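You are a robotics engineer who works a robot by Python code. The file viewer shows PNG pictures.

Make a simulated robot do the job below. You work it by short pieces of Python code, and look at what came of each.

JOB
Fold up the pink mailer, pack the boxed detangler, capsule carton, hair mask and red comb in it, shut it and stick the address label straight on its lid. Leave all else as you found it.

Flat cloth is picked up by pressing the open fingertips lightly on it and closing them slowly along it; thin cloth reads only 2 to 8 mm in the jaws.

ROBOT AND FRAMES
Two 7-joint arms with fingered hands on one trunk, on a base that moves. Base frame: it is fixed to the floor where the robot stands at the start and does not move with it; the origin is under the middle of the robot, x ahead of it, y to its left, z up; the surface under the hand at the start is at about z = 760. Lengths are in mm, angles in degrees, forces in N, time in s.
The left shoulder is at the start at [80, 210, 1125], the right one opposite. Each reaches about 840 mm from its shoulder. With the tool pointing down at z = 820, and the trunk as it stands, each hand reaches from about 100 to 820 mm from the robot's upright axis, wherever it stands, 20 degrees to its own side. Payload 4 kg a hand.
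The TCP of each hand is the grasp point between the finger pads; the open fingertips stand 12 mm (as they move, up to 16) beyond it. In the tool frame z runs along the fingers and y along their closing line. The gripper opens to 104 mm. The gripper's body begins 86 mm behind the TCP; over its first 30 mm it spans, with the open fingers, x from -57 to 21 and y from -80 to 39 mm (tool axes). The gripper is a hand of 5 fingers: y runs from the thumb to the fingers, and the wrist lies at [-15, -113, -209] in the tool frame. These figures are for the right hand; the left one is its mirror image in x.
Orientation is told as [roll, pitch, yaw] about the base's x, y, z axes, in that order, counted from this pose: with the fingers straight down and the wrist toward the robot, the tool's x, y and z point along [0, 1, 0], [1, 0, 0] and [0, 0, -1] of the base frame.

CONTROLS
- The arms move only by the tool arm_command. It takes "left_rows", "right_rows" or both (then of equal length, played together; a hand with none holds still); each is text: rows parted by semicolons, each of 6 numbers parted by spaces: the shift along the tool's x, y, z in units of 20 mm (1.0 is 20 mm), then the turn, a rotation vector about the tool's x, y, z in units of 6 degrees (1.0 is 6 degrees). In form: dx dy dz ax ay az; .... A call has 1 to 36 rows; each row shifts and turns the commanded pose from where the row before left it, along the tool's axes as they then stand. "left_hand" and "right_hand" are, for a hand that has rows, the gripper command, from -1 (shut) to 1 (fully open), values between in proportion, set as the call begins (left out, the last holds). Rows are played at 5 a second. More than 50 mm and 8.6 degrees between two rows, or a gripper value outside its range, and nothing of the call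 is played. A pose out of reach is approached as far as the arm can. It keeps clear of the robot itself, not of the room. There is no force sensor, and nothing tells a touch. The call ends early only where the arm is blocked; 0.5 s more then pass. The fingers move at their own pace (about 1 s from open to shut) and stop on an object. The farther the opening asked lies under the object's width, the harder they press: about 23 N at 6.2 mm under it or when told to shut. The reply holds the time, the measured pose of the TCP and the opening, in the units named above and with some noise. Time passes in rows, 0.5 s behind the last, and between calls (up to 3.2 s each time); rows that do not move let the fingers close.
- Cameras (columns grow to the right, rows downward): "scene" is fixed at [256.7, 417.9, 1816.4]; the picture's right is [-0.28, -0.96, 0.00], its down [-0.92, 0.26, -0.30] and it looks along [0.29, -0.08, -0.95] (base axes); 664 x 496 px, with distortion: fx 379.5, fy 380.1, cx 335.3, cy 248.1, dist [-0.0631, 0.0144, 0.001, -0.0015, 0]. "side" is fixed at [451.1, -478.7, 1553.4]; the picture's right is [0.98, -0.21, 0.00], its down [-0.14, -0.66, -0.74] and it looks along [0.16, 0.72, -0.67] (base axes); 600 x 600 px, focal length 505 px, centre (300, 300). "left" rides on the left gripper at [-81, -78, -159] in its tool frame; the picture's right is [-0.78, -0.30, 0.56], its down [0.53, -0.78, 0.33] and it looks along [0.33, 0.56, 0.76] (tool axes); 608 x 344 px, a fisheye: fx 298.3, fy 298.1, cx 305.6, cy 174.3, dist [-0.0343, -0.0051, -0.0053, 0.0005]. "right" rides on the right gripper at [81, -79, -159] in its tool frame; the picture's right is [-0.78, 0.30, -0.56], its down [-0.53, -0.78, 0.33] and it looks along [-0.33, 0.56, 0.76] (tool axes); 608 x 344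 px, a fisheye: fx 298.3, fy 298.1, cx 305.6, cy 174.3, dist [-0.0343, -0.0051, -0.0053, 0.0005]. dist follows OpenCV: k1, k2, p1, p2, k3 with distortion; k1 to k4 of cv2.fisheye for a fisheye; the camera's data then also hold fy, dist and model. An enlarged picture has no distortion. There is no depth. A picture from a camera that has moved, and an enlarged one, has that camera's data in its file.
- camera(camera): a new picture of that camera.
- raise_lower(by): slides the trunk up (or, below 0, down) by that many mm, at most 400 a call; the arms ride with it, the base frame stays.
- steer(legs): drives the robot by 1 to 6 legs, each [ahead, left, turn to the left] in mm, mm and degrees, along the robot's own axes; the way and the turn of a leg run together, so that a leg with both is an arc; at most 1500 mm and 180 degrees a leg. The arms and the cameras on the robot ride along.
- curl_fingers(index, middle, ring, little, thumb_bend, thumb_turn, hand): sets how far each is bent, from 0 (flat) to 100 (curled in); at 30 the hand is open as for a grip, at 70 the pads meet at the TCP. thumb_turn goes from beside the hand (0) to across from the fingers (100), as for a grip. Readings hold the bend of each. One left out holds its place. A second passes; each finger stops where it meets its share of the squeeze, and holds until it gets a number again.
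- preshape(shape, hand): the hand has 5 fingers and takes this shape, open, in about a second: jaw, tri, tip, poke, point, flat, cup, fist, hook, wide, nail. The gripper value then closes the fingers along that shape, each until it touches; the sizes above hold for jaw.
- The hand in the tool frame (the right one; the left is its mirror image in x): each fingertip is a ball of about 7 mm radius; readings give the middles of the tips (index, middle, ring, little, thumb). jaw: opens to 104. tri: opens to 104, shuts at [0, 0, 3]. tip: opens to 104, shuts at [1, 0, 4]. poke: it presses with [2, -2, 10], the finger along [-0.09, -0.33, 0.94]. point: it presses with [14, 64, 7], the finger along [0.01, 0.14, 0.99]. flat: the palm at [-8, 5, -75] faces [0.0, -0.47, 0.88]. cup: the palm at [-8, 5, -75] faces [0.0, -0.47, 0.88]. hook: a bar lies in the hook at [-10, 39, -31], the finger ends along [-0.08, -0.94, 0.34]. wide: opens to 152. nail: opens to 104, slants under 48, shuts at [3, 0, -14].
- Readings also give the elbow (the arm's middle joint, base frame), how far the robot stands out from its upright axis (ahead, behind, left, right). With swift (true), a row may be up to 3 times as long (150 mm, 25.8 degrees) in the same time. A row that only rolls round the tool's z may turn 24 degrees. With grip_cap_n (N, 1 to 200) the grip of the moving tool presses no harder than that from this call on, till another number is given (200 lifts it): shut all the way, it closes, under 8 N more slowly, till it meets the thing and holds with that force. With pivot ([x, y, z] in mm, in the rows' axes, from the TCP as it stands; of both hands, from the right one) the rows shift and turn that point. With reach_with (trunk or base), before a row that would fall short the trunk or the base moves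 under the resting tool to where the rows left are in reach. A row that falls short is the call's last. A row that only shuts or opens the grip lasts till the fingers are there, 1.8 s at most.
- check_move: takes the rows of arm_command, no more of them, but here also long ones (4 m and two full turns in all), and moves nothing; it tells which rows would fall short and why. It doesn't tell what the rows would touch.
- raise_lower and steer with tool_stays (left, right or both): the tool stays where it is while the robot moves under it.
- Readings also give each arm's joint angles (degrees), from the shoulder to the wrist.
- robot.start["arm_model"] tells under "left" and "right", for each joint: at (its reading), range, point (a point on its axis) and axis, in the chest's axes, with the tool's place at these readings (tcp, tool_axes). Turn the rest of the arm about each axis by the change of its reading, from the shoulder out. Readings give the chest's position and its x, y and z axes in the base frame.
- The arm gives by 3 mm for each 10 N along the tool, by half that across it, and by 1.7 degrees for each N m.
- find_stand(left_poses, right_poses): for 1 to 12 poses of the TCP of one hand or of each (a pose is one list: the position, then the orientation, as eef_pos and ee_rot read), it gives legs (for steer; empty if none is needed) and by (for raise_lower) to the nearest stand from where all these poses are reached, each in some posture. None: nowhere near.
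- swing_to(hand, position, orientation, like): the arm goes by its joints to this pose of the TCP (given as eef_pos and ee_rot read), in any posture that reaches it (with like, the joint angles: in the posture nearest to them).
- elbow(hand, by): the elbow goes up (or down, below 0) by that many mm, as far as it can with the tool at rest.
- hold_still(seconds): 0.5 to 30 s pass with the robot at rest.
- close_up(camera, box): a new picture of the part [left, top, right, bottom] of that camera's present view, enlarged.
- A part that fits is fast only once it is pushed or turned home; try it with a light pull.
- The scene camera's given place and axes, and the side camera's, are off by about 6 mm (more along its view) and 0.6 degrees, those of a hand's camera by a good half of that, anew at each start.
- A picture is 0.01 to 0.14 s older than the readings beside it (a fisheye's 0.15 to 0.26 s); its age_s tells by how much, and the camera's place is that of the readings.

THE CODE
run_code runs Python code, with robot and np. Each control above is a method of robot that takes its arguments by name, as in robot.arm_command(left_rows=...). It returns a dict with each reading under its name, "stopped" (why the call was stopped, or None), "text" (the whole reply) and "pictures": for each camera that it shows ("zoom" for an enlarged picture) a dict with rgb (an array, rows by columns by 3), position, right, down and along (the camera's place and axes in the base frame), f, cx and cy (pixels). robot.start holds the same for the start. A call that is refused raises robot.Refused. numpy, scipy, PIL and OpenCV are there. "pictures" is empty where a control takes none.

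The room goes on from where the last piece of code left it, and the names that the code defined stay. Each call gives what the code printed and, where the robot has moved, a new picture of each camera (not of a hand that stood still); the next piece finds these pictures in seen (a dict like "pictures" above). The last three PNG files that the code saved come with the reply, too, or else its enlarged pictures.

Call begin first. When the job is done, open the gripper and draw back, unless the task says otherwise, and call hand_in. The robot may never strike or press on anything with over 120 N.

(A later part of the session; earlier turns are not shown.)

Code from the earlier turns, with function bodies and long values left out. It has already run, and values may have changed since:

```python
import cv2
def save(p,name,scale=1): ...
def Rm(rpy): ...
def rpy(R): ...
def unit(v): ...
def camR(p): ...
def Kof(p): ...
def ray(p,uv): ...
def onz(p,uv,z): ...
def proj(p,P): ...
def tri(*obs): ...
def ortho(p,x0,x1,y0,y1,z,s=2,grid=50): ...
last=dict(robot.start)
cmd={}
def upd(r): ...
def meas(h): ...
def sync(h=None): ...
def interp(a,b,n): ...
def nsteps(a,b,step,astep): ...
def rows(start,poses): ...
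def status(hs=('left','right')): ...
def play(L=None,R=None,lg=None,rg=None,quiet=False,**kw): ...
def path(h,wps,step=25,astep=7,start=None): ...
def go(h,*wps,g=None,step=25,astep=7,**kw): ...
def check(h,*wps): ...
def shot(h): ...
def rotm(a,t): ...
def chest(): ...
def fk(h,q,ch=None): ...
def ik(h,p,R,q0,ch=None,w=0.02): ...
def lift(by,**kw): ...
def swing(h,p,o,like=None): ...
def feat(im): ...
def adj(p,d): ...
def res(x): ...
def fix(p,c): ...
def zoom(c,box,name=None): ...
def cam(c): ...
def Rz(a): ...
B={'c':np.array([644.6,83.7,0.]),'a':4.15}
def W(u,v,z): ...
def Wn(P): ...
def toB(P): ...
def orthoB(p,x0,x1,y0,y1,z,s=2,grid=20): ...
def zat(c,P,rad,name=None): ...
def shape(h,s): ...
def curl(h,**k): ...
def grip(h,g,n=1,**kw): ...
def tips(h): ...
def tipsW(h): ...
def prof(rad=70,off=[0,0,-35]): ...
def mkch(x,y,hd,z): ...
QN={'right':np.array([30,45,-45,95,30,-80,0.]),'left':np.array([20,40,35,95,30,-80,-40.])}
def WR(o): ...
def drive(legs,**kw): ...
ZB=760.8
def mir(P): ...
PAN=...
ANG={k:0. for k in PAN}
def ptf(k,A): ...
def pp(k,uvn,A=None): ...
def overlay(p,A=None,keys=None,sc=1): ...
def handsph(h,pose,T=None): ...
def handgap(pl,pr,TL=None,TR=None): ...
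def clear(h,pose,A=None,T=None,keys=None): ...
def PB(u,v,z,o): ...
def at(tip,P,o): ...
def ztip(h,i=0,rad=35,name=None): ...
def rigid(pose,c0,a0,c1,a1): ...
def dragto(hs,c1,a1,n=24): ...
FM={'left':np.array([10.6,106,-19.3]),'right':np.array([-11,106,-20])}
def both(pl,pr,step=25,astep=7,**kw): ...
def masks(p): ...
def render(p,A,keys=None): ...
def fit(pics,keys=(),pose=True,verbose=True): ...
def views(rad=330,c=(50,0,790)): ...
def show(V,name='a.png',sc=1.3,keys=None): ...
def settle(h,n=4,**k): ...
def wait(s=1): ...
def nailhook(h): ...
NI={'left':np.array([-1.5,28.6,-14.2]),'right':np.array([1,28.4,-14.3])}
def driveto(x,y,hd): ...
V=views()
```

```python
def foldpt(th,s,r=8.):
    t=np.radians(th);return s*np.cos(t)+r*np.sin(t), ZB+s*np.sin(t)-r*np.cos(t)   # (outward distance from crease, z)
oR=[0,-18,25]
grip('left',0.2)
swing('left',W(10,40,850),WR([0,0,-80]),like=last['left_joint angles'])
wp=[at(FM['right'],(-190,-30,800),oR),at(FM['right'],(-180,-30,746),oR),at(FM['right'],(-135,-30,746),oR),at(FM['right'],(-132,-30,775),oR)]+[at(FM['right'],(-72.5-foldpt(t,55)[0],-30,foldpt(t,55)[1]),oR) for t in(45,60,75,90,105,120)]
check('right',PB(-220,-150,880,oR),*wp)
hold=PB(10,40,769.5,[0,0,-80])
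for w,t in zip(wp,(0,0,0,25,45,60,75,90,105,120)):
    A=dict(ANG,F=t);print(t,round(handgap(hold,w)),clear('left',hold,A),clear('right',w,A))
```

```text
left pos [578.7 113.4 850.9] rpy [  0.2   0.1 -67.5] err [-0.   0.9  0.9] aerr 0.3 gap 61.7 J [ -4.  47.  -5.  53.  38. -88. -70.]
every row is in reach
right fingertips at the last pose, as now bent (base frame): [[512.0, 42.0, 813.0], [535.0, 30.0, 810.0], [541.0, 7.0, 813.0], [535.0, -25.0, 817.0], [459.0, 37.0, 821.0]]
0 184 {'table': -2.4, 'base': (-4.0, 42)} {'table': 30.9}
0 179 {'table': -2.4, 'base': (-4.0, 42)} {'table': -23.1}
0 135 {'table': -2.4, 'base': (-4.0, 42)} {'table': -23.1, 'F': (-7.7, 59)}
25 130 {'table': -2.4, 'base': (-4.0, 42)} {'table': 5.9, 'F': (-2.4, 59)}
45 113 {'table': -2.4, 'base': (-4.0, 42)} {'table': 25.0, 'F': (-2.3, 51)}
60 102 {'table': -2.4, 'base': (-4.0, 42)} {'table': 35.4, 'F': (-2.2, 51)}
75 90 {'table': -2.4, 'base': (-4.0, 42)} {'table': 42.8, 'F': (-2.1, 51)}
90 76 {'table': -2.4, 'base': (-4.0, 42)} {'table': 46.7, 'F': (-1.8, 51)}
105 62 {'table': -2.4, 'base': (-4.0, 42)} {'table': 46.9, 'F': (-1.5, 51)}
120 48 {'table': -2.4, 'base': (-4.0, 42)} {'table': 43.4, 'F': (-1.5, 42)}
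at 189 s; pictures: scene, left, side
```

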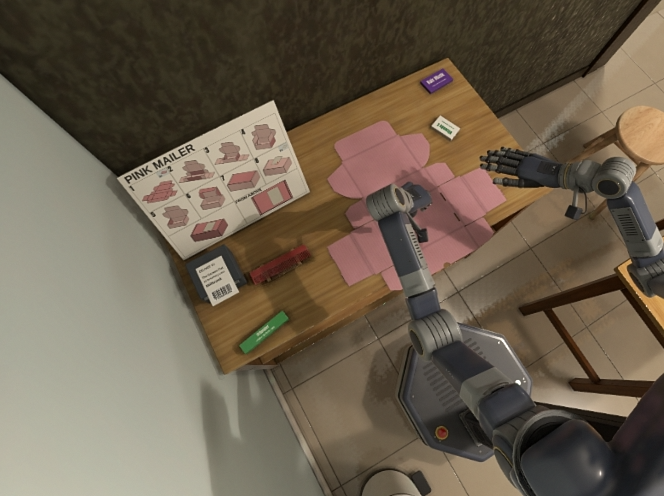

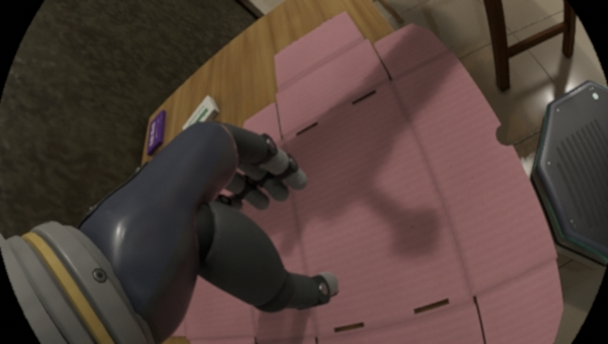

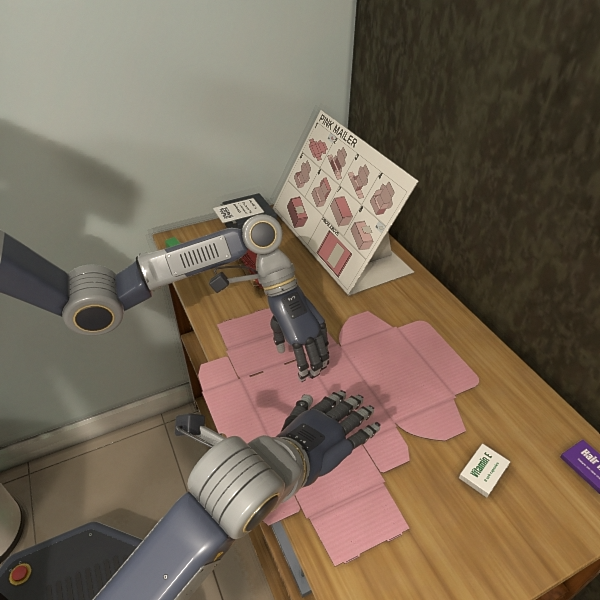

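```python
go('left',PB(10,40,782,[0,0,-80]));go('left',PB(10,40,770.5,[0,0,-80]),step=5)
go('right',PB(-220,-150,880,oR),wp[0])
go('right',wp[1],(*wp[2],10),(*wp[3],6),step=15)
ims=[zat('side',W(-70,0,790),200)['rgb']]
go('right',*wp[4:8],step=7)
V=views(250,(-20,0,790));ANG['F']=90;fit(V,['F']);show(V,'a.png')
go('right',at(FM['right'],(-165,-30,800),oR),step=8);wait(1)
V=views(250,(-20,0,790));ANG['F']=60;fit(V,['F','FL','FR']);show(V,'b.png')
```

```text
left pos [580.5 113.  781. ] rpy [  0.1   0.1 -67.5] err [ 1.8  0.5 -1. ] aerr 0.2 gap 61.7 J [ -5.  45.  -4.  44.  39. -78. -77.]
left pos [580.7 111.  775.4] rpy [  0.3  -0.2 -67.5] err [ 2.  -1.5  4.9] aerr 0.4 gap 60.2 J [ -5.  45.  -4.  42.  39. -77. -78.]
right pos [316.3 -47.1 747.3] rpy [ -0.2 -18.   37.8] err [-1.   1.6 -0.9] aerr 0.2 gap 0.0 J [  74.  -64.  -17.  111.   48.  -60. -120.]
right pos [375.6 -35.  720.7] rpy [ -0.1 -17.5  37.8] err [ 1.7  1.  -2.5] aerr 0.5 gap 0.0 J [  82.  -56.  -28.  102.   39.  -56. -114.]
right pos [423.3 -25.9 764.4] rpy [ -0.2 -17.8  37.9] err [-0.8 -1.2  0.4] aerr 0.3 gap 0.0 J [ 83. -54. -41. 106.  28. -55. -98.]
fit c [589.8  73.2] a 17.15 {'F': np.float64(80.5)} 2195
right pos [364.6 -60.  747.2] rpy [ -0.6 -18.   42.3] err [ 1.2 -0.6 -1. ] aerr 0.6 gap 0.0 J [  73.  -52.  -26.  110.   40.  -62. -106.]
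fit c [589.8  73.2] a 17.09 {'F': np.float64(47.8), 'FL': np.float64(1.0), 'FR': np.float64(1.0)} 2285
at 204 s; pictures: scene, right, left, side, a.png, b.png
```

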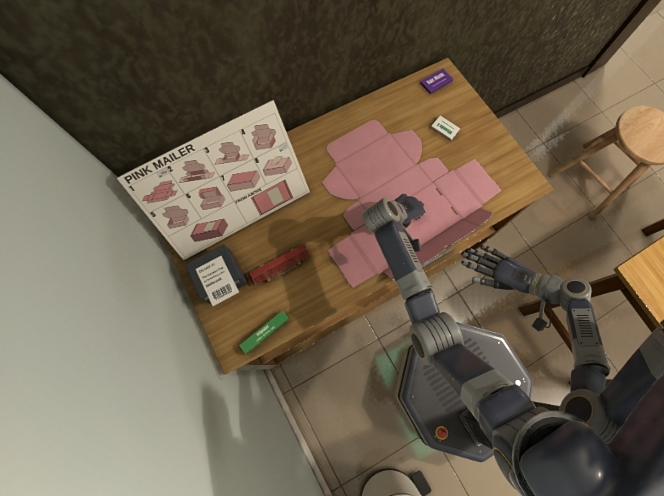

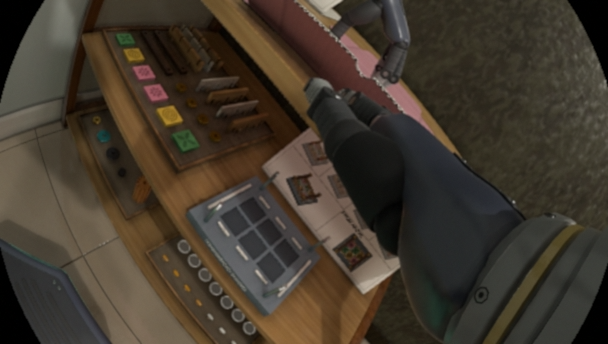

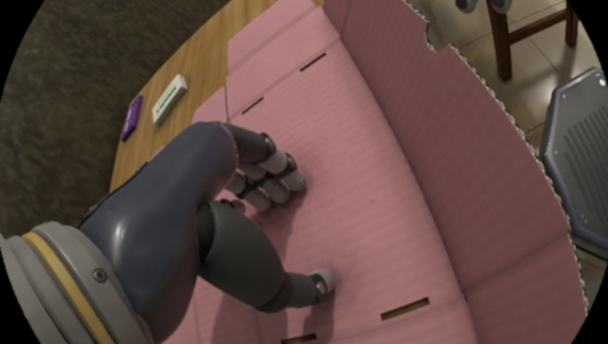

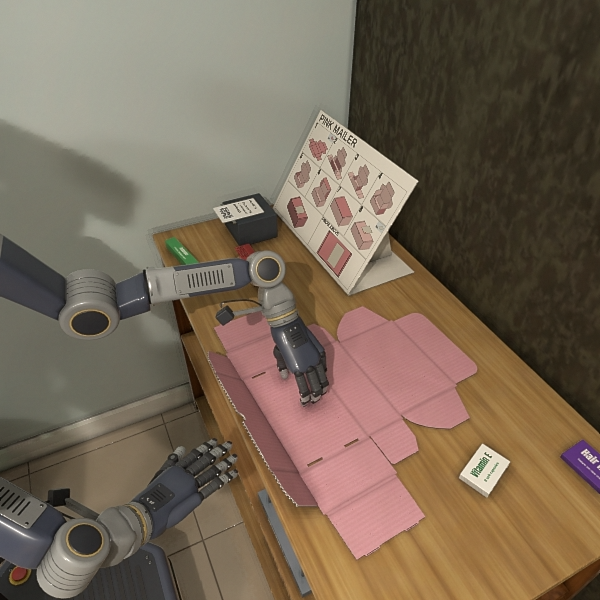

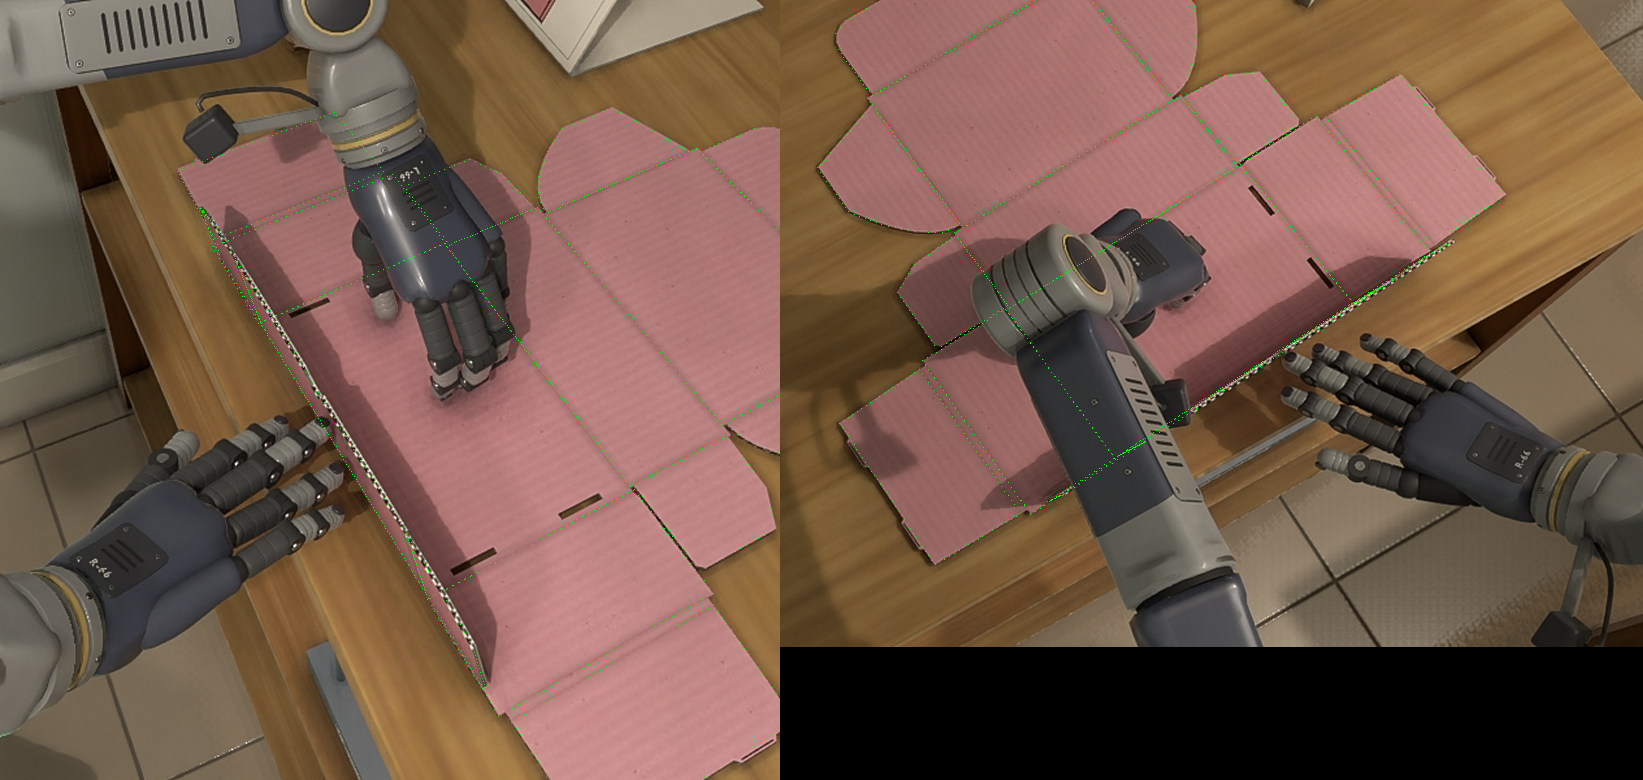

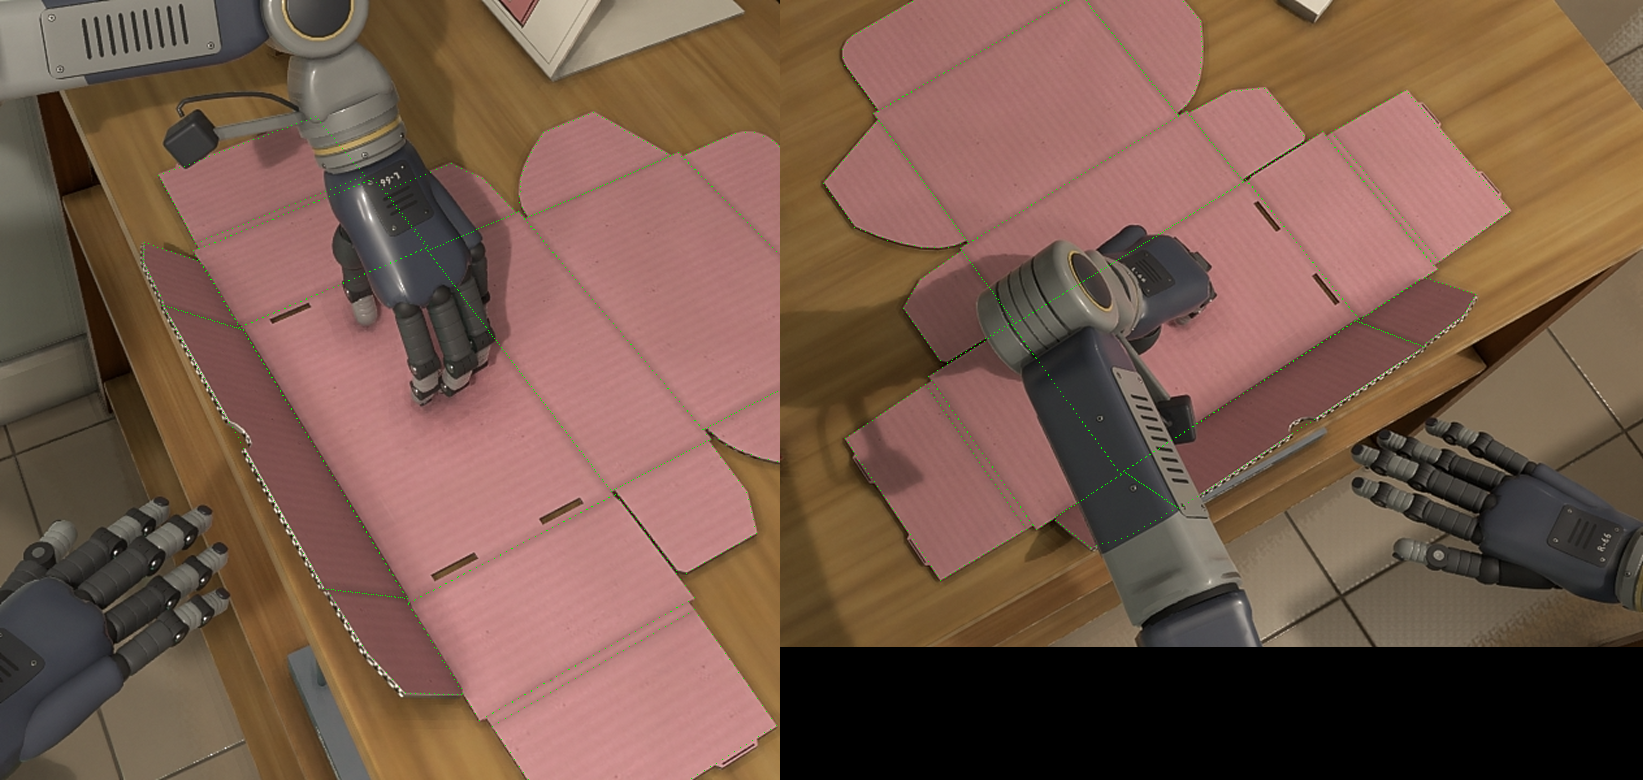

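```python
save(ims[0],'c.png')
go('left',(cmd['left'][0]+[0,0,15],None));go('left',PB(15,10,785,[0,0,-80]));go('left',PB(15,10,768,[0,0,-80]),step=5)
oR=[0,-15,10]
def fw(t,s=62,v=0): d,z=foldpt(t,s);return at(FM['right'],(-72.5-d,v,z),oR)
print(handgap(cmd['left'],fw(125)),clear('left',cmd['left'],dict(ANG,F=125)))
go('right',at(FM['right'],(-150,0,790),oR));go('right',*[fw(t) for t in(45,60,75,90,105,120)],step=6)
V=views(250,(-20,0,790));ANG['F']=118;fit(V,['F']);show(V,'a.png')
go('right',at(FM['right'],(-130,0,815),oR),step=8);wait(1)
V=views(250,(-20,0,790));ANG['F']=85;fit(V,['F']);show(V,'b.png')
```

```text
left pos [579.2 112.2 785. ] rpy [  0.    0.  -67.3] err [ 0.5 -0.3 -0.5] aerr 0.0 gap 60.3 J [ -5.  45.  -4.  44.  39. -79. -77.]
left pos [600.8  86.2 783.3] rpy [ -0.3  -0.2 -62.9] err [-0.3 -1.  -1.7] aerr 0.4 gap 60.6 J [ -8.  49.  -4.  38.  38. -73. -71.]
left pos [602.3  86.9 774.1] rpy [  0.2  -0.2 -62.9] err [ 1.2 -0.3  6.1] aerr 0.3 gap 61.9 J [ -9.  49.  -4.  36.  38. -71. -73.]
44.36918683441269 {'table': -4.0, 'base': (-5.6, 42)}
right pos [354.8 -12.6 741.8] rpy [ -0.1 -15.5  28.6] err [-0.  -7.3 -1.4] aerr 1.6 gap 0.0 J [  75.  -66.  -29.  106.   42.  -40. -112.]
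right pos [453.   20.4 773.4] rpy [  0.  -15.8  28.5] err [ 1.1 -4.1  1.7] aerr 1.6 gap 0.0 J [ 80. -54. -54. 100.  10. -35. -73.]
fit c [591.2  73.5] a 17.34 {'F': np.float64(118.0)} 2197
right pos [385.6  -3.  768.3] rpy [ -0.1 -15.3  28.6] err [ 9.8 -2.9  0.1] aerr 1.3 gap 0.0 J [ 75. -65. -38. 109.  28. -38. -98.]
fit c [591.2  73.5] a 17.34 {'F': np.float64(67.5)} 2434
at 218 s; pictures: scene, right, left, side, c.png, a.png, b.png
```

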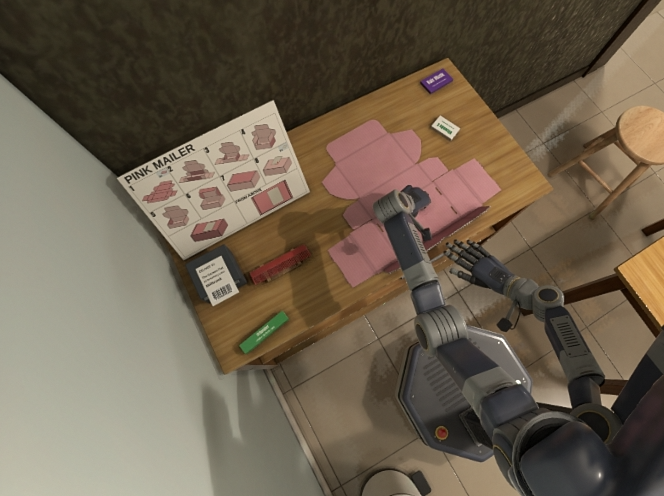

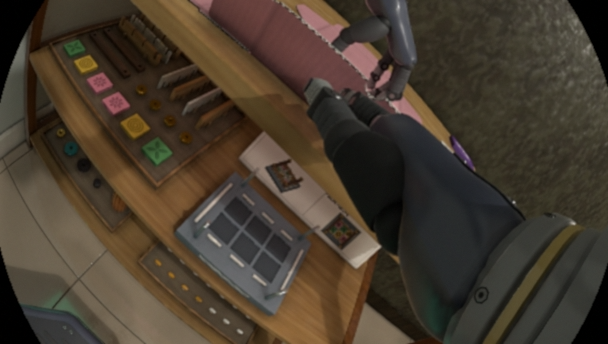

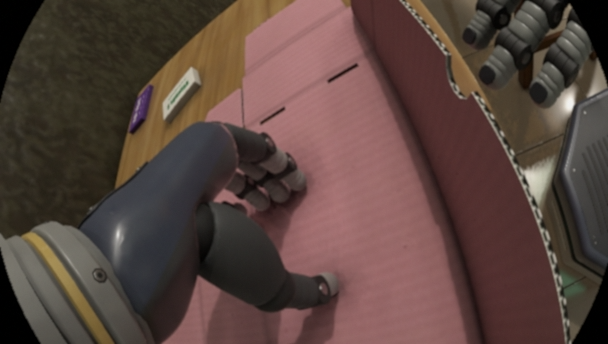

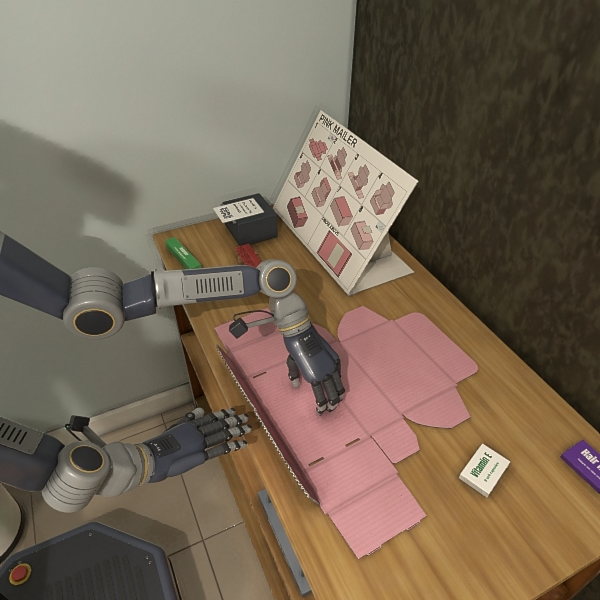

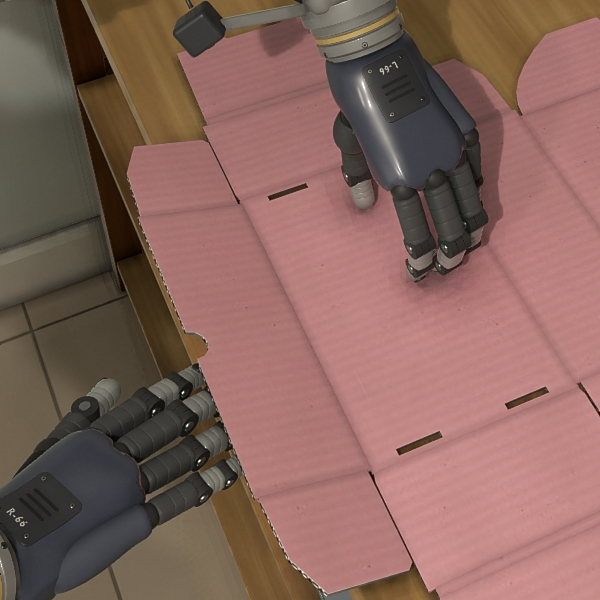

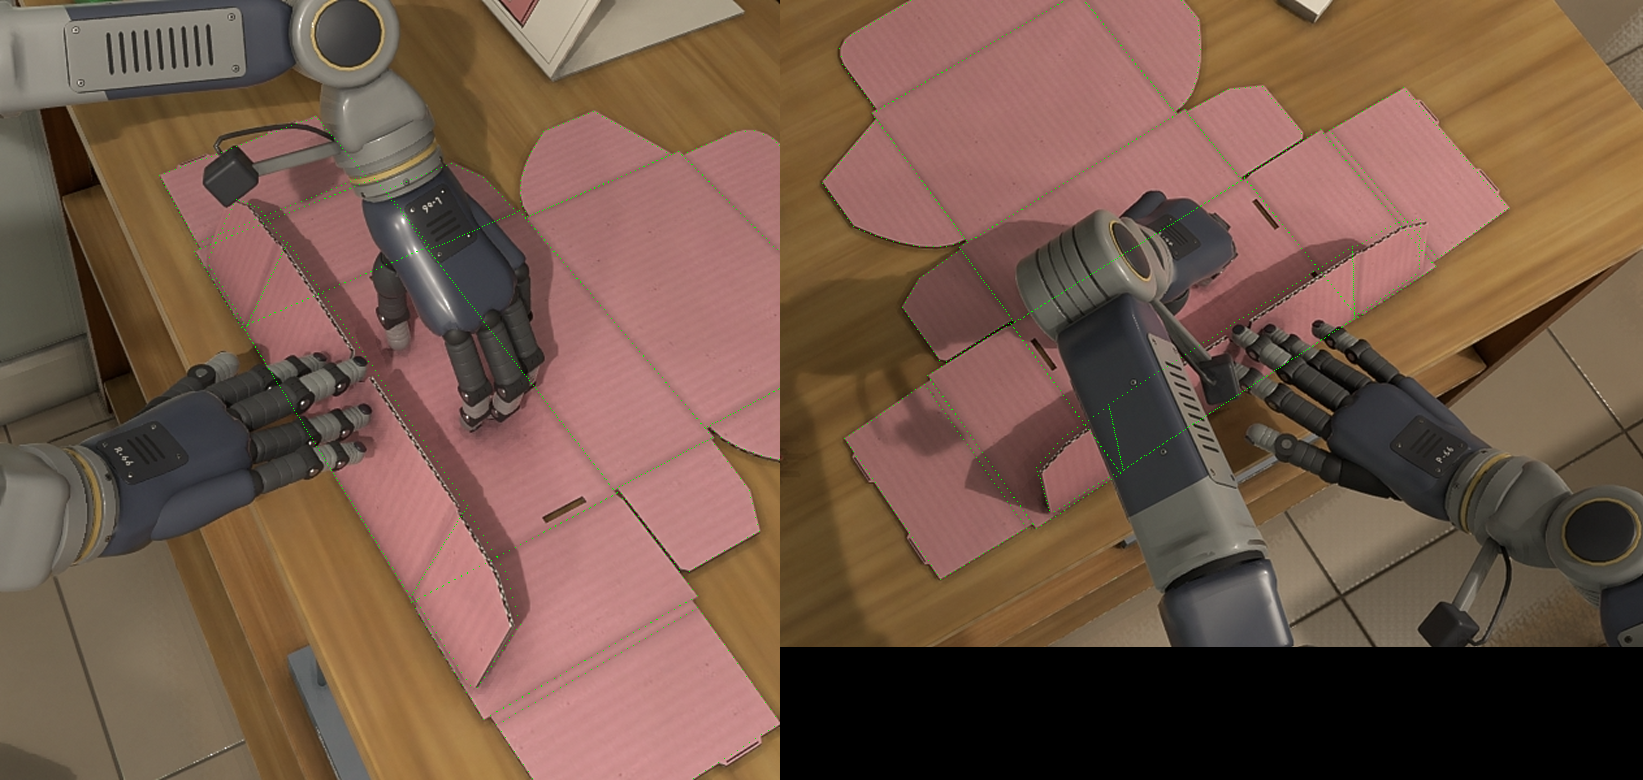

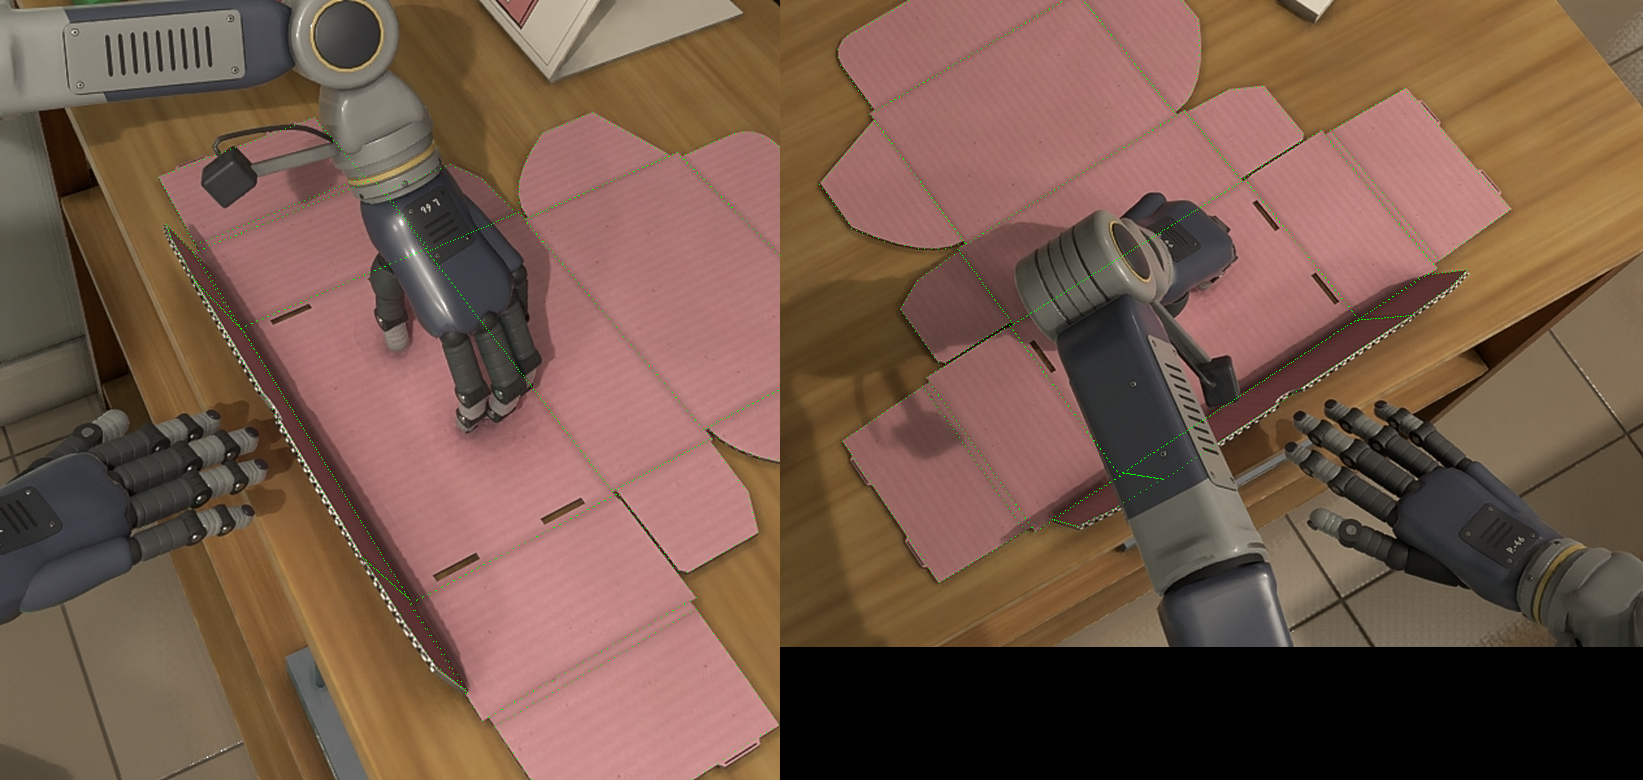

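```python
oR=[0,-8,45]
swing('right',*at(FM['right'],(-150,-20,830),oR),like=[70,-30,-50,100,30,-55,-80])
def touch(h,o,k,A,uv,side=-1,ti=1,r=7.8,T=None,idx=None):
    # fingertip ti on panel k at blank coords uv; side -1: on its outer (under) face
    T=tips(h) if T is None else np.array(T,float);R,t=ptf(k,A);n=R[:,2]*side
    Rb=Rm(o) if np.shape(o)==(3,) else o;X=pp(k,uv,A)+n*r;off=((T-T[ti])@Rb.T@n)[idx or [ti]].min()
    return at(T[ti],X-n*off,Rb)
TF={'right':np.array([[11.5,95,-23],[-11,106,-20],[-33,97,-23],[-55,75,-35],[41,56,-47]],float)};TF['left']=TF['right']*[-1,1,1]
print(tips('right'))
def fw(t,s=60,v=-25): return touch('right',oR,'F',dict(ANG,F=t),(-72.5-s,v),T=TF['right'],idx=[0,1,2,3])
V=views(250,(-20,0,790));fit(V,['F'])
go('right',*[fw(t) for t in(60,75,90,105,118)],step=6)
V=views(250,(-20,0,790));ANG['F']=118;fit(V,['F'])
wait(30)
go('right',fw(90),fw(60),at(FM['right'],(-140,-25,815),oR),step=8);wait(1)
V=views(250,(-20,0,790));ANG['F']=70;fit(V,['F']);wait(10)
V=views(250,(-20,0,790));fit(V,['F']);show(V,'b.png')
```

```text
Traceback (most recent call last):
  File "code35", line 3, in <module>
    swing('right',*at(FM['right'],(-150,-20,830),oR),like=[70,-30,-50,100,30,-55,-80])
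    ~~~~~^^^^^^^^^^^^^^^^^^^^^^^^^^^^^^^^^^^^^^^^^^^^^^^^^^^^^^^^^^^^^^^^^^^^^^^^^^^^^
  File "code10", line 8, in swing
    r=upd(robot.swing_to(**a));cmd[h]=(np.array(p,float),Rm(o))
          ~~~~~~~~~~~~~~^^^^^
Refused: it found no way there; nothing moved
at 218 s; pictures: scene, side
```

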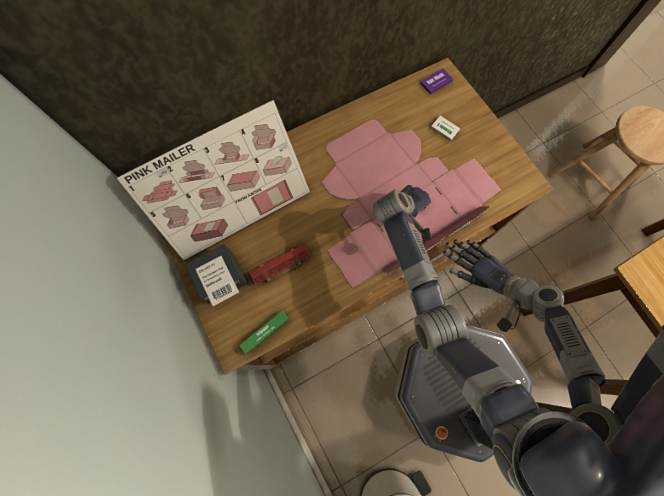

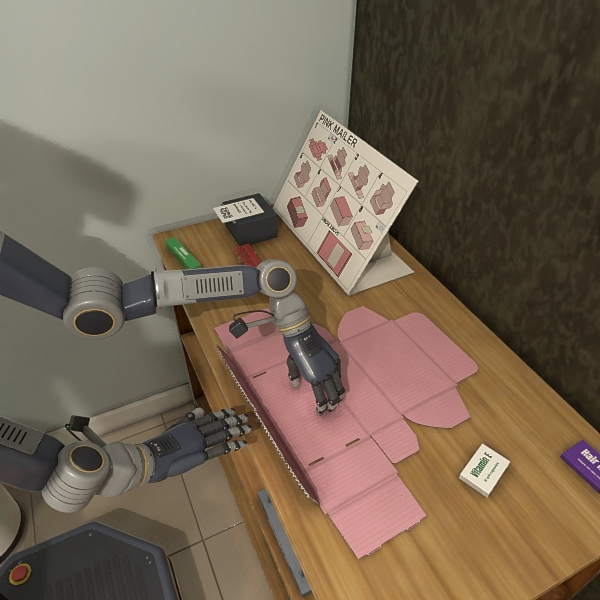

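```python
sync('right');oR=[0,-8,45]
go('right',at(FM['right'],(-150,-30,830),oR))
def resync(h):
    try: swing(h,cmd[h][0],cmd[h][1],like=last[h+'_joint angles'])
    except robot.Refused as e: print('resync refused',e)
resync('right')
def touch(h,o,k,A,uv,side=-1,ti=1,r=7.8,T=None,idx=None):
    T=tips(h) if T is None else np.array(T,float);R,t=ptf(k,A);n=R[:,2]*side
    Rb=Rm(o) if np.shape(o)==(3,) else o;X=pp(k,uv,A)+n*r;off=((T-T[ti])@Rb.T@n)[idx or [ti]].min()
    return at(T[ti],X-n*off,Rb)
TF={'right':np.array([[11.5,95,-23],[-11,106,-20],[-33,97,-23],[-55,75,-35],[41,56,-47]],float)};TF['left']=TF['right']*[-1,1,1]
print(tips('right'))
def fw(t,s=60,v=-25): return touch('right',oR,'F',dict(ANG,F=t),(-72.5-s,v),T=TF['right'],idx=[0,1,2,3])
V=views(250,(-20,0,790));fit(V,['F']);print(handgap(cmd['left'],fw(118)))
go('right',*[fw(t) for t in(60,75,90,105,118)],step=6)
V=views(250,(-20,0,790));ANG['F']=118;fit(V,['F'])
wait(30)
go('right',fw(90),fw(60),at(FM['right'],(-140,-25,815),oR),step=8);wait(1)
V=views(250,(-20,0,790));ANG['F']=70;fit(V,['F']);wait(10)
V=views(250,(-20,0,790));fit(V,['F']);show(V,'b.png')
```

```text
right pos [400.1 -84.3 795.7] rpy [-0.2 -8.2 62.5] err [0.3 0.9 0.3] aerr 0.3 gap 0.0 J [ 82. -31. -52. 114.  21. -88. -84.]
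right pos [399.3 -85.6 795.3] rpy [-0.2 -8.2 62.5] err [-0.5 -0.4 -0.1] aerr 0.3 gap 0.0 J [ 80. -30. -51. 114.  22. -88. -84.]
[[ 11.8  97.4 -25.2]
 [-11.5 106.  -18.6]
 [-33.   98.  -23.9]
 [-55.2  74.4 -37.5]
 [ 40.2  56.7 -46.5]]
fit c [591.2  73.5] a 17.34 {'F': np.float64(66.5)} 2439
44.19218749975897
right pos [487.3 -52.6 787.3] rpy [-0.2 -8.2 62.8] err [0.7 0.3 1.1] aerr 0.5 gap 0.0 J [ 58.   8. -62.  97.  39. -68. -49.]
fit c [591.2  73.5] a 17.34 {'F': np.float64(118.0)} 2778
right pos [408.5 -78.9 780.5] rpy [-0.1 -8.1 62.3] err [ 0.6 -1.4  0.1] aerr 0.1 gap 0.0 J [ 65. -21. -45. 110.  28. -80. -74.]
fit c [591.2  73.5] a 17.34 {'F': np.float64(84.0)} 2336
fit c [591.2  73.5] a 17.34 {'F': np.float64(84.0)} 2400
at 270 s; pictures: scene, right, side, b.png
```

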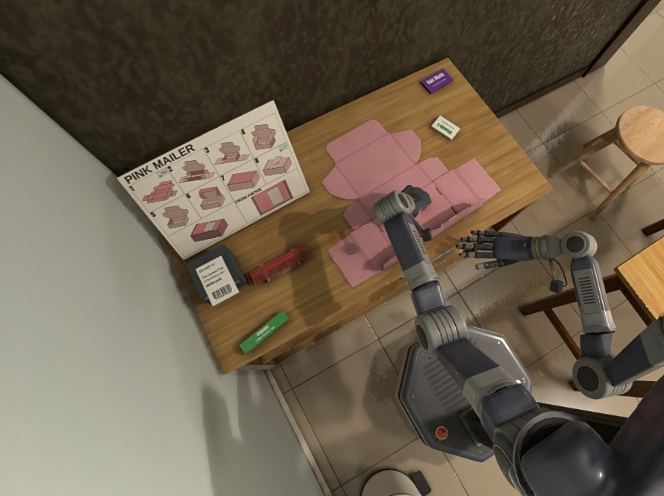

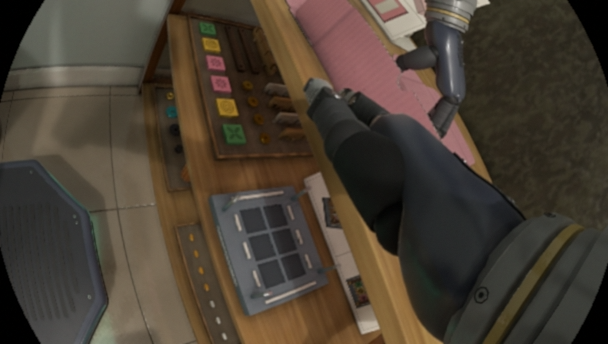

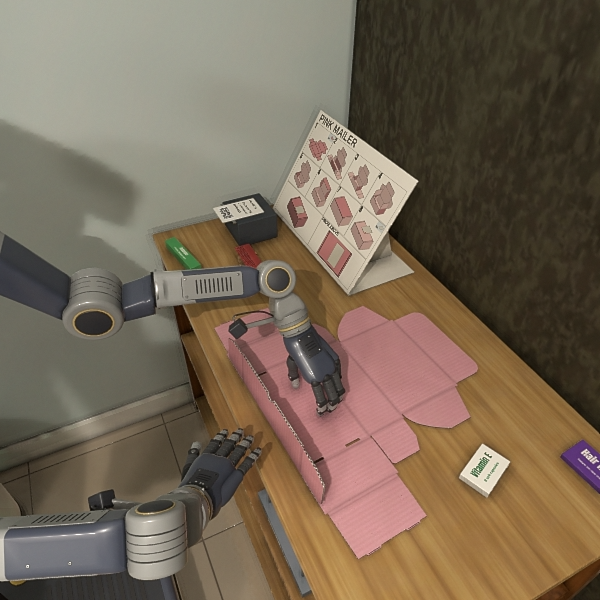

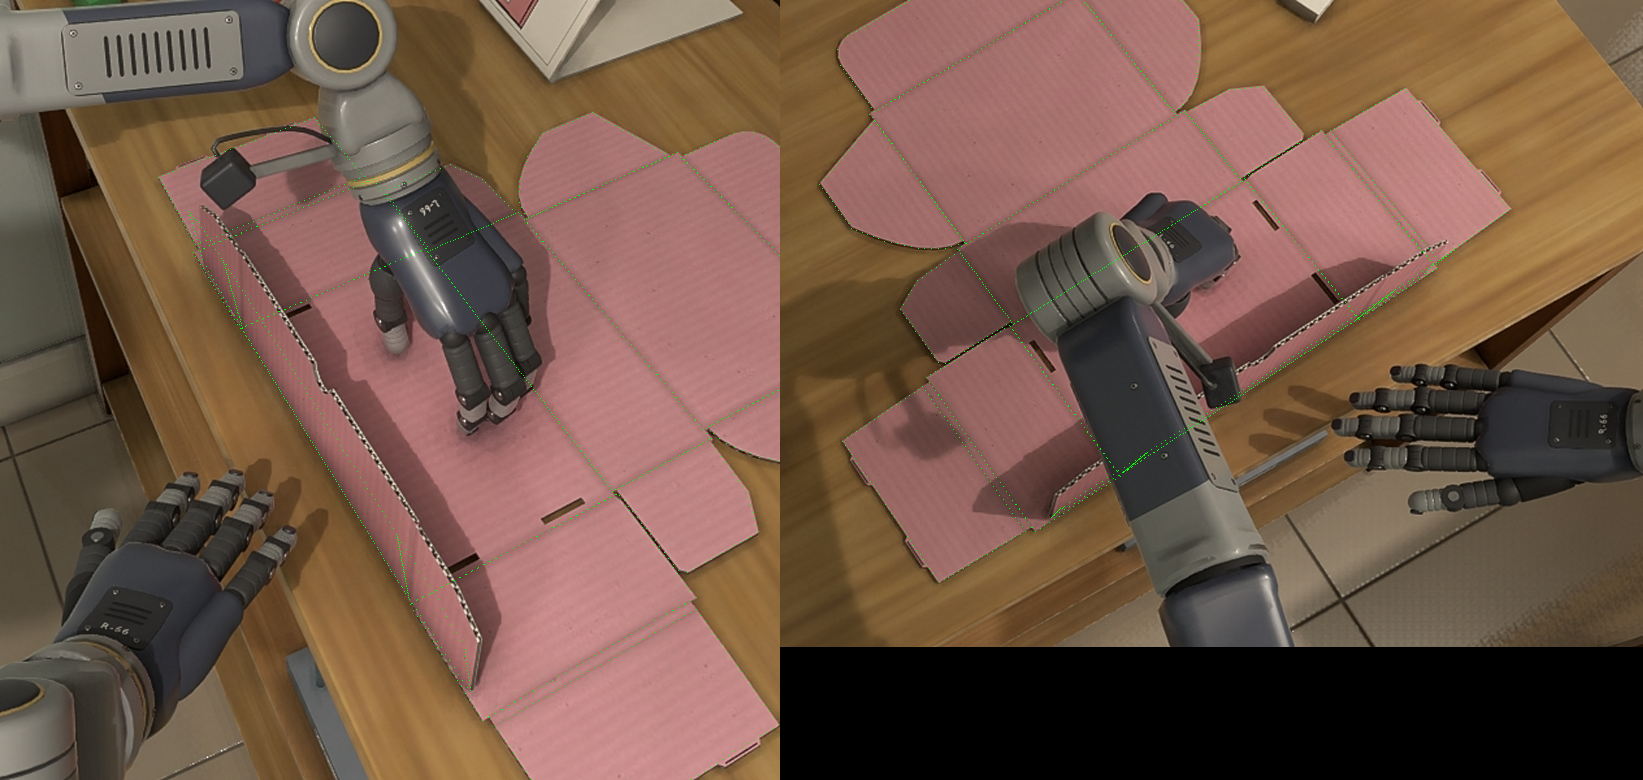

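```python
def edgemap(p):
    f=cv2.GaussianBlur(p['rgb'].astype(np.float32),(0,0),0.7);l=np.log(f+25)
    g=np.sqrt((cv2.Sobel(l,cv2.CV_32F,1,0)**2+cv2.Sobel(l,cv2.CV_32F,0,1)**2).sum(2))
    pk,_=masks(p);near=cv2.dilate(pk.astype(np.uint8),np.ones((7,7),np.uint8))>0
    return cv2.GaussianBlur(np.minimum(g,1.2)*near,(0,0),1.0)
def desc(k): return [k]+[d for c in PAN if PAN[c][0]==k for d in desc(c)]
def outline(k):
    P=np.array(PAN[k][3],float);par,o,d,_=PAN[k];Q=[]
    for a,b in zip(P,np.roll(P,-1,0)):
        if par and abs((a-o)@np.array(d))<.1 and abs((b-o)@np.array(d))<.1: continue
        Q.append(np.linspace(a,b,max(2,int(np.linalg.norm(a-b)/3))))
    return np.concatenate(Q)
OUT={k:outline(k) for k in PAN}
def escore(pics,E,A,keys):
    P=Wn(np.concatenate([pp(k,OUT[k],A) for k in keys]));s=0
    for p,e in zip(pics,E):
        u=np.clip(proj(p,P),-10,3000).astype(np.float32);s+=cv2.remap(e,u[None,:,0],u[None,:,1],cv2.INTER_LINEAR).mean()
    return s/len(pics)
def scan(pics,k,lo=None,hi=None,keys=None,set_=True):
    E=[edgemap(p) for p in pics];lo=ANG[k]-30 if lo is None else lo;hi=ANG[k]+30 if hi is None else hi
    ts=np.arange(lo,hi,.5);s=np.array([escore(pics,E,dict(ANG,**{k:t}),keys or [k]) for t in ts])
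    pk=[i for i in range(1,len(s)-1) if s[i]>=s[i-1] and s[i]>=s[i+1]];pk=sorted(pk,key=lambda i:-s[i])[:3]
    print(k,[(float(ts[i]),round(float(s[i]),2)) for i in pk])
    if set_ and pk:ANG[k]=float(ts[pk[0]])
V=views(250,(-20,0,790));scan(V,'F',60,130);scan(V,'FL');scan(V,'FR');show(V)
```

```text
F [(93.5, 0.71), (111.0, 0.46), (74.5, 0.46)]
FL [(-0.5, 0.78), (8.5, 0.43), (21.5, 0.38)]
FR [(-1.0, 0.87), (19.5, 0.36), (24.5, 0.35)]
at 270 s; pictures: a.png
```

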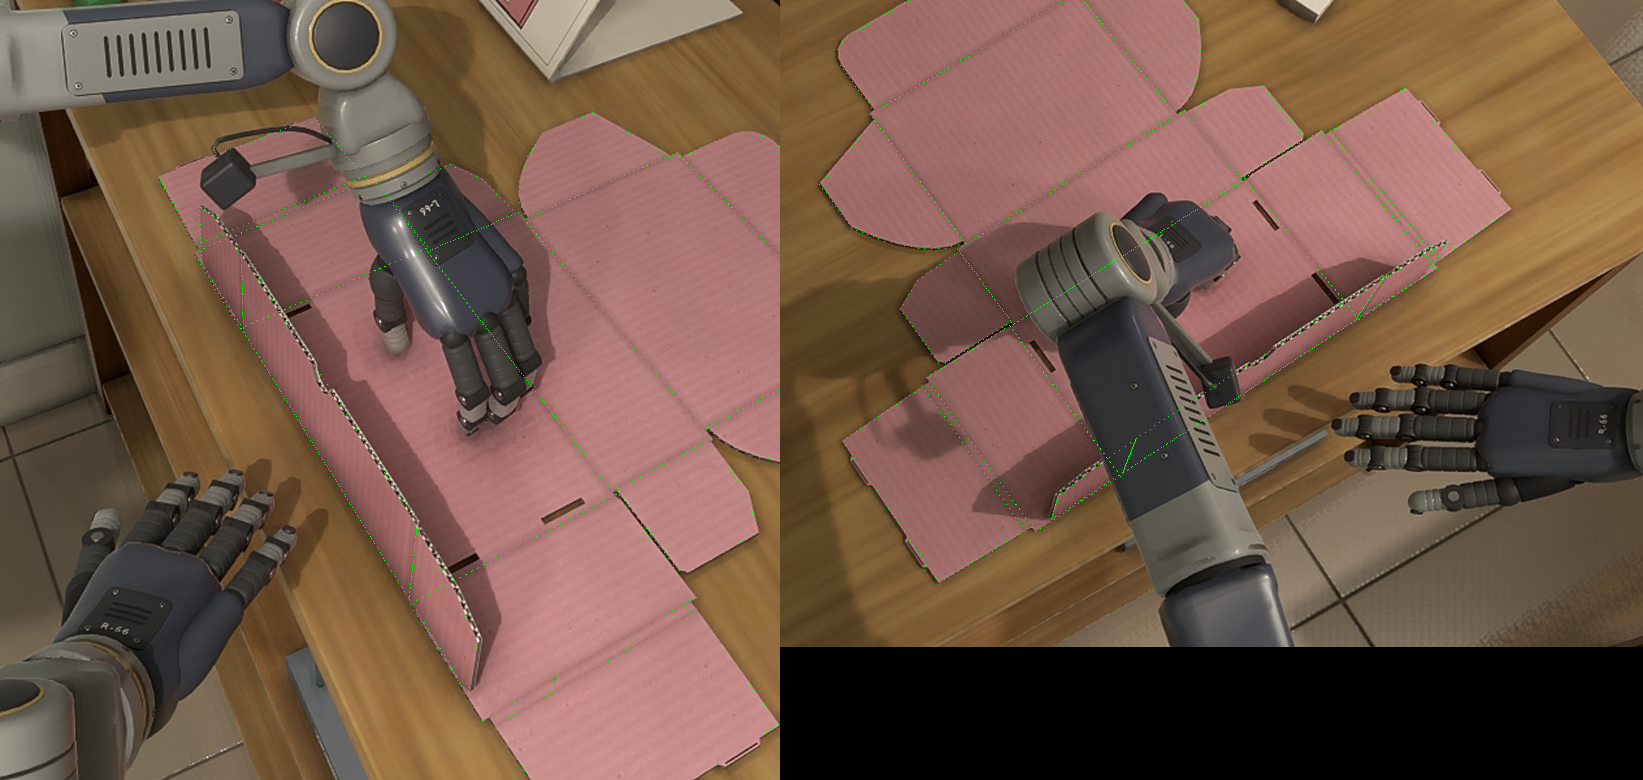

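```python
ANG['FL']=ANG['FR']=0.
TA=12.9;nT=Rz(TA)@[1,0,0];tT=Rz(TA)@[0,1,0];E0=np.array([572,-375.6,0])
def toT(P): d=np.asarray(P,float)-E0;return np.array([d@nT,d@tT,d[2]])
def frT(a,b,z=0): return E0+a*nT+b*tT+[0,0,z]
print('center in table frame',toT(B['c']))
sv=dict(B);B['c']=frT(85,425);B['a']=TA
tests=[('left',PB(-72,-20,806,[0,0,0])),('left',PB(-72,-20,900,[0,0,0])),('left',PB(-10,0,770,[0,0,-85])),
('right',at(FM['right'],(120,-90,772),[0,-20,90])),('right',at(FM['right'],(120,-70,790),[0,-15,110])),('right',at(FM['right'],(80,-70,815),[0,-10,130])),('right',at(FM['right'],(60,-70,815),[0,-10,130])),('right',at(FM['right'],(60,-70,815),[0,10,150]))]
for st in ((*frT(-320,425)[:2],TA,1200),(*frT(-320,425)[:2],TA,1130),(*frT(-320,350)[:2],TA,1160)):
    print(np.round(st))
    for h,(p,R) in tests:
        q,e=ik(h,p,R,QN[h],mkch(*st));print(' ',h,q.round(),round(e,1),toB(fk(h,q,mkch(*st))[2][[3,5]]).round().ravel())
B.update(sv)
```

```text
center in table frame [119.  433.5   0. ]
[ 165.  -33.   13. 1200.]
  left [-35.  -0. -21. 109. -30. -87.  52.] 0.0 [-339.  227.  901. -185.   -5. 1015.]
  left [ -42.   11.  -16.  119.  -29. -106.   44.] 0.0 [-293.  185.  903. -185.   -5. 1109.]
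  left [-17.  12.   0.  88.  34. -86. -67.] 0.0 [-284.  196.  903.   -5.  114.  979.]
  right [  24.   43.  -22.   26.   71.  -89. -116.] 0.1 [-154. -297.  969.  124. -361.  875.]
  right [  11.   61.  -18.    4.   60.  -92. -129.] 12.1 [ -81. -267. 1037.  195. -310.  925.]
  right [   6.   66.  -23.    4.   55. -100. -137.] 12.4 [ -63. -245. 1060.  224. -257.  973.]
  right [   6.   65.  -24.    4.   55. -103. -137.] 1.6 [ -65. -246. 1056.  221. -258.  964.]
  right [   4.   63.  -43.   27.   57. -104. -134.] 0.1 [ -67. -244. 1052.  221. -158. 1039.]
[ 165.  -33.   13. 1130.]
  left [ -41.    8.  -17.  117.  -29. -101.   46.] 0.0 [-306.  199.  831. -185.   -5. 1015.]
  left [ -77.   26.   23.  122.  -43. -113.   24.] 0.0 [-308.   94.  853. -185.   -5. 1109.]
  left [-16.  17.   0.  97.  35. -97. -59.] 0.0 [-260.  189.  838.   -5.  114.  979.]
  right [  30.   41.  -27.   45.   73.  -95. -102.] 0.0 [-172. -311.  892.  124. -361.  875.]
  right [  14.   62.  -22.   15.   65. -102. -119.] 0.1 [ -80. -279.  972.  213. -314.  916.]
  right [   6.   70.  -25.    8.   58. -110. -131.] 0.1 [ -54. -250. 1011.  243. -258.  963.]
  right [  12.   62.  -31.   25.   65. -113. -123.] 0.1 [ -77. -273.  975.  223. -258.  963.]
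  right [   7.   67.  -44.   36.   61. -112. -128.] 0.0 [ -60. -259. 1000.  221. -158. 1039.]
[ 182. -106.   13. 1160.]
  left [-24.  -9. -19. 124. -26. -86.  36.] 0.0 [-383.  166.  867. -185.   -5. 1015.]
  left [ -34.    9.  -11.  133.  -25. -112.   29.] 0.0 [-300.  121.  861. -185.   -5. 1109.]
  left [  -8.   12.    5.   96.   36. -101.  -73.] 0.0 [-282.  126.  863.   -5.  114.  979.]
  right [  22.   37.  -29.   45.   74.  -86. -100.] 0.0 [-174. -358.  911.  124. -361.  875.]
  right [   5.   60.  -19.   11.   65.  -94. -118.] 0.1 [ -77. -315.  995.  213. -314.  916.]
  right [  -2.   69.  -21.    4.   58. -101. -128.] 3.4 [ -53. -284. 1036.  238. -259.  965.]
  right [   2.   62.  -28.   19.   64. -105. -121.] 0.1 [ -72. -304. 1003.  223. -258.  963.]
  right [  -5.   68.  -40.   26.   58. -105. -126.] 0.1 [ -55. -278. 1032.  221. -158. 1039.]
at 270 s; pictures: none, as the robot has not moved
```

```python
for st in ((*frT(-320,400)[:2],TA+25,1180),(*frT(-320,400)[:2],TA+15,1160)):
    print(np.round(st))
    for h,(p,R) in tests:
        q,e=ik(h,p,R,QN[h],mkch(*st));print(' ',h,q.round(),round(e,1),toT(fk(h,q,mkch(*st))[2][3]).round().ravel())
sc=cam('scene');save(ortho(sc,-400,700,-800,800,100,0.6,100),'a.png')
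print(toT(onz(sc,[445,128],780)),toT(onz(sc,[435,80],775)),toT(onz(sc,[306,252],785)),toT(onz(sc,[309,192],762)))
```

```text
[ 171.  -57.   38. 1180.]
  left [-49.  12. -19. 101. -21. -84.  40.] 0.0 [-293.  610.  883.]
  left [ -53.   24.  -15.  108.  -19. -102.   35.] 0.0 [-244.  579.  898.]
  left [-33.  30.  -4.  69.  37. -87. -70.] 0.0 [-205.  604.  911.]
  right [  66.   27.  -26.   56.   65. -100. -108.] 0.0 [-75. 157. 904.]
  right [  53.   42.  -30.   43.   66. -105. -115.] 0.0 [  1. 145. 945.]
  right [  49.   48.  -40.   45.   68. -113. -120.] 0.0 [ 28. 143. 968.]
  right [  54.   45.  -45.   52.   71. -113. -117.] 0.0 [ 10. 130. 958.]
  right [  48.   51.  -54.   64.   63. -113. -120.] 0.0 [ 41. 137. 982.]
[ 171.  -57.   28. 1160.]
  left [-44.   9. -18. 109. -23. -90.  42.] 0.0 [-271.  614.  861.]
  left [ -49.   23.  -14.  115.  -22. -109.   35.] 0.0 [-215.  572.  876.]
  left [-25.  24.  -4.  82.  36. -92. -66.] 0.0 [-195.  606.  879.]
  right [  51.   31.  -29.   55.   70.  -97. -103.] 0.0 [-84. 127. 893.]
  right [  37.   47.  -29.   37.   68. -103. -113.] 0.0 [ -1. 129. 943.]
  right [  31.   53.  -34.   37.   66. -113. -120.] 0.0 [ 29. 140. 968.]
  right [  36.   50.  -39.   45.   70. -113. -116.] 0.0 [ 10. 127. 954.]
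  right [  30.   56.  -49.   55.   63. -113. -120.] 0.0 [ 40. 137. 984.]
[334.3 192.  780. ] [511.5 109.7 775. ] [180.8 773.3 785. ] [352.5 675.5 762. ]
at 270 s; pictures: a.png
```

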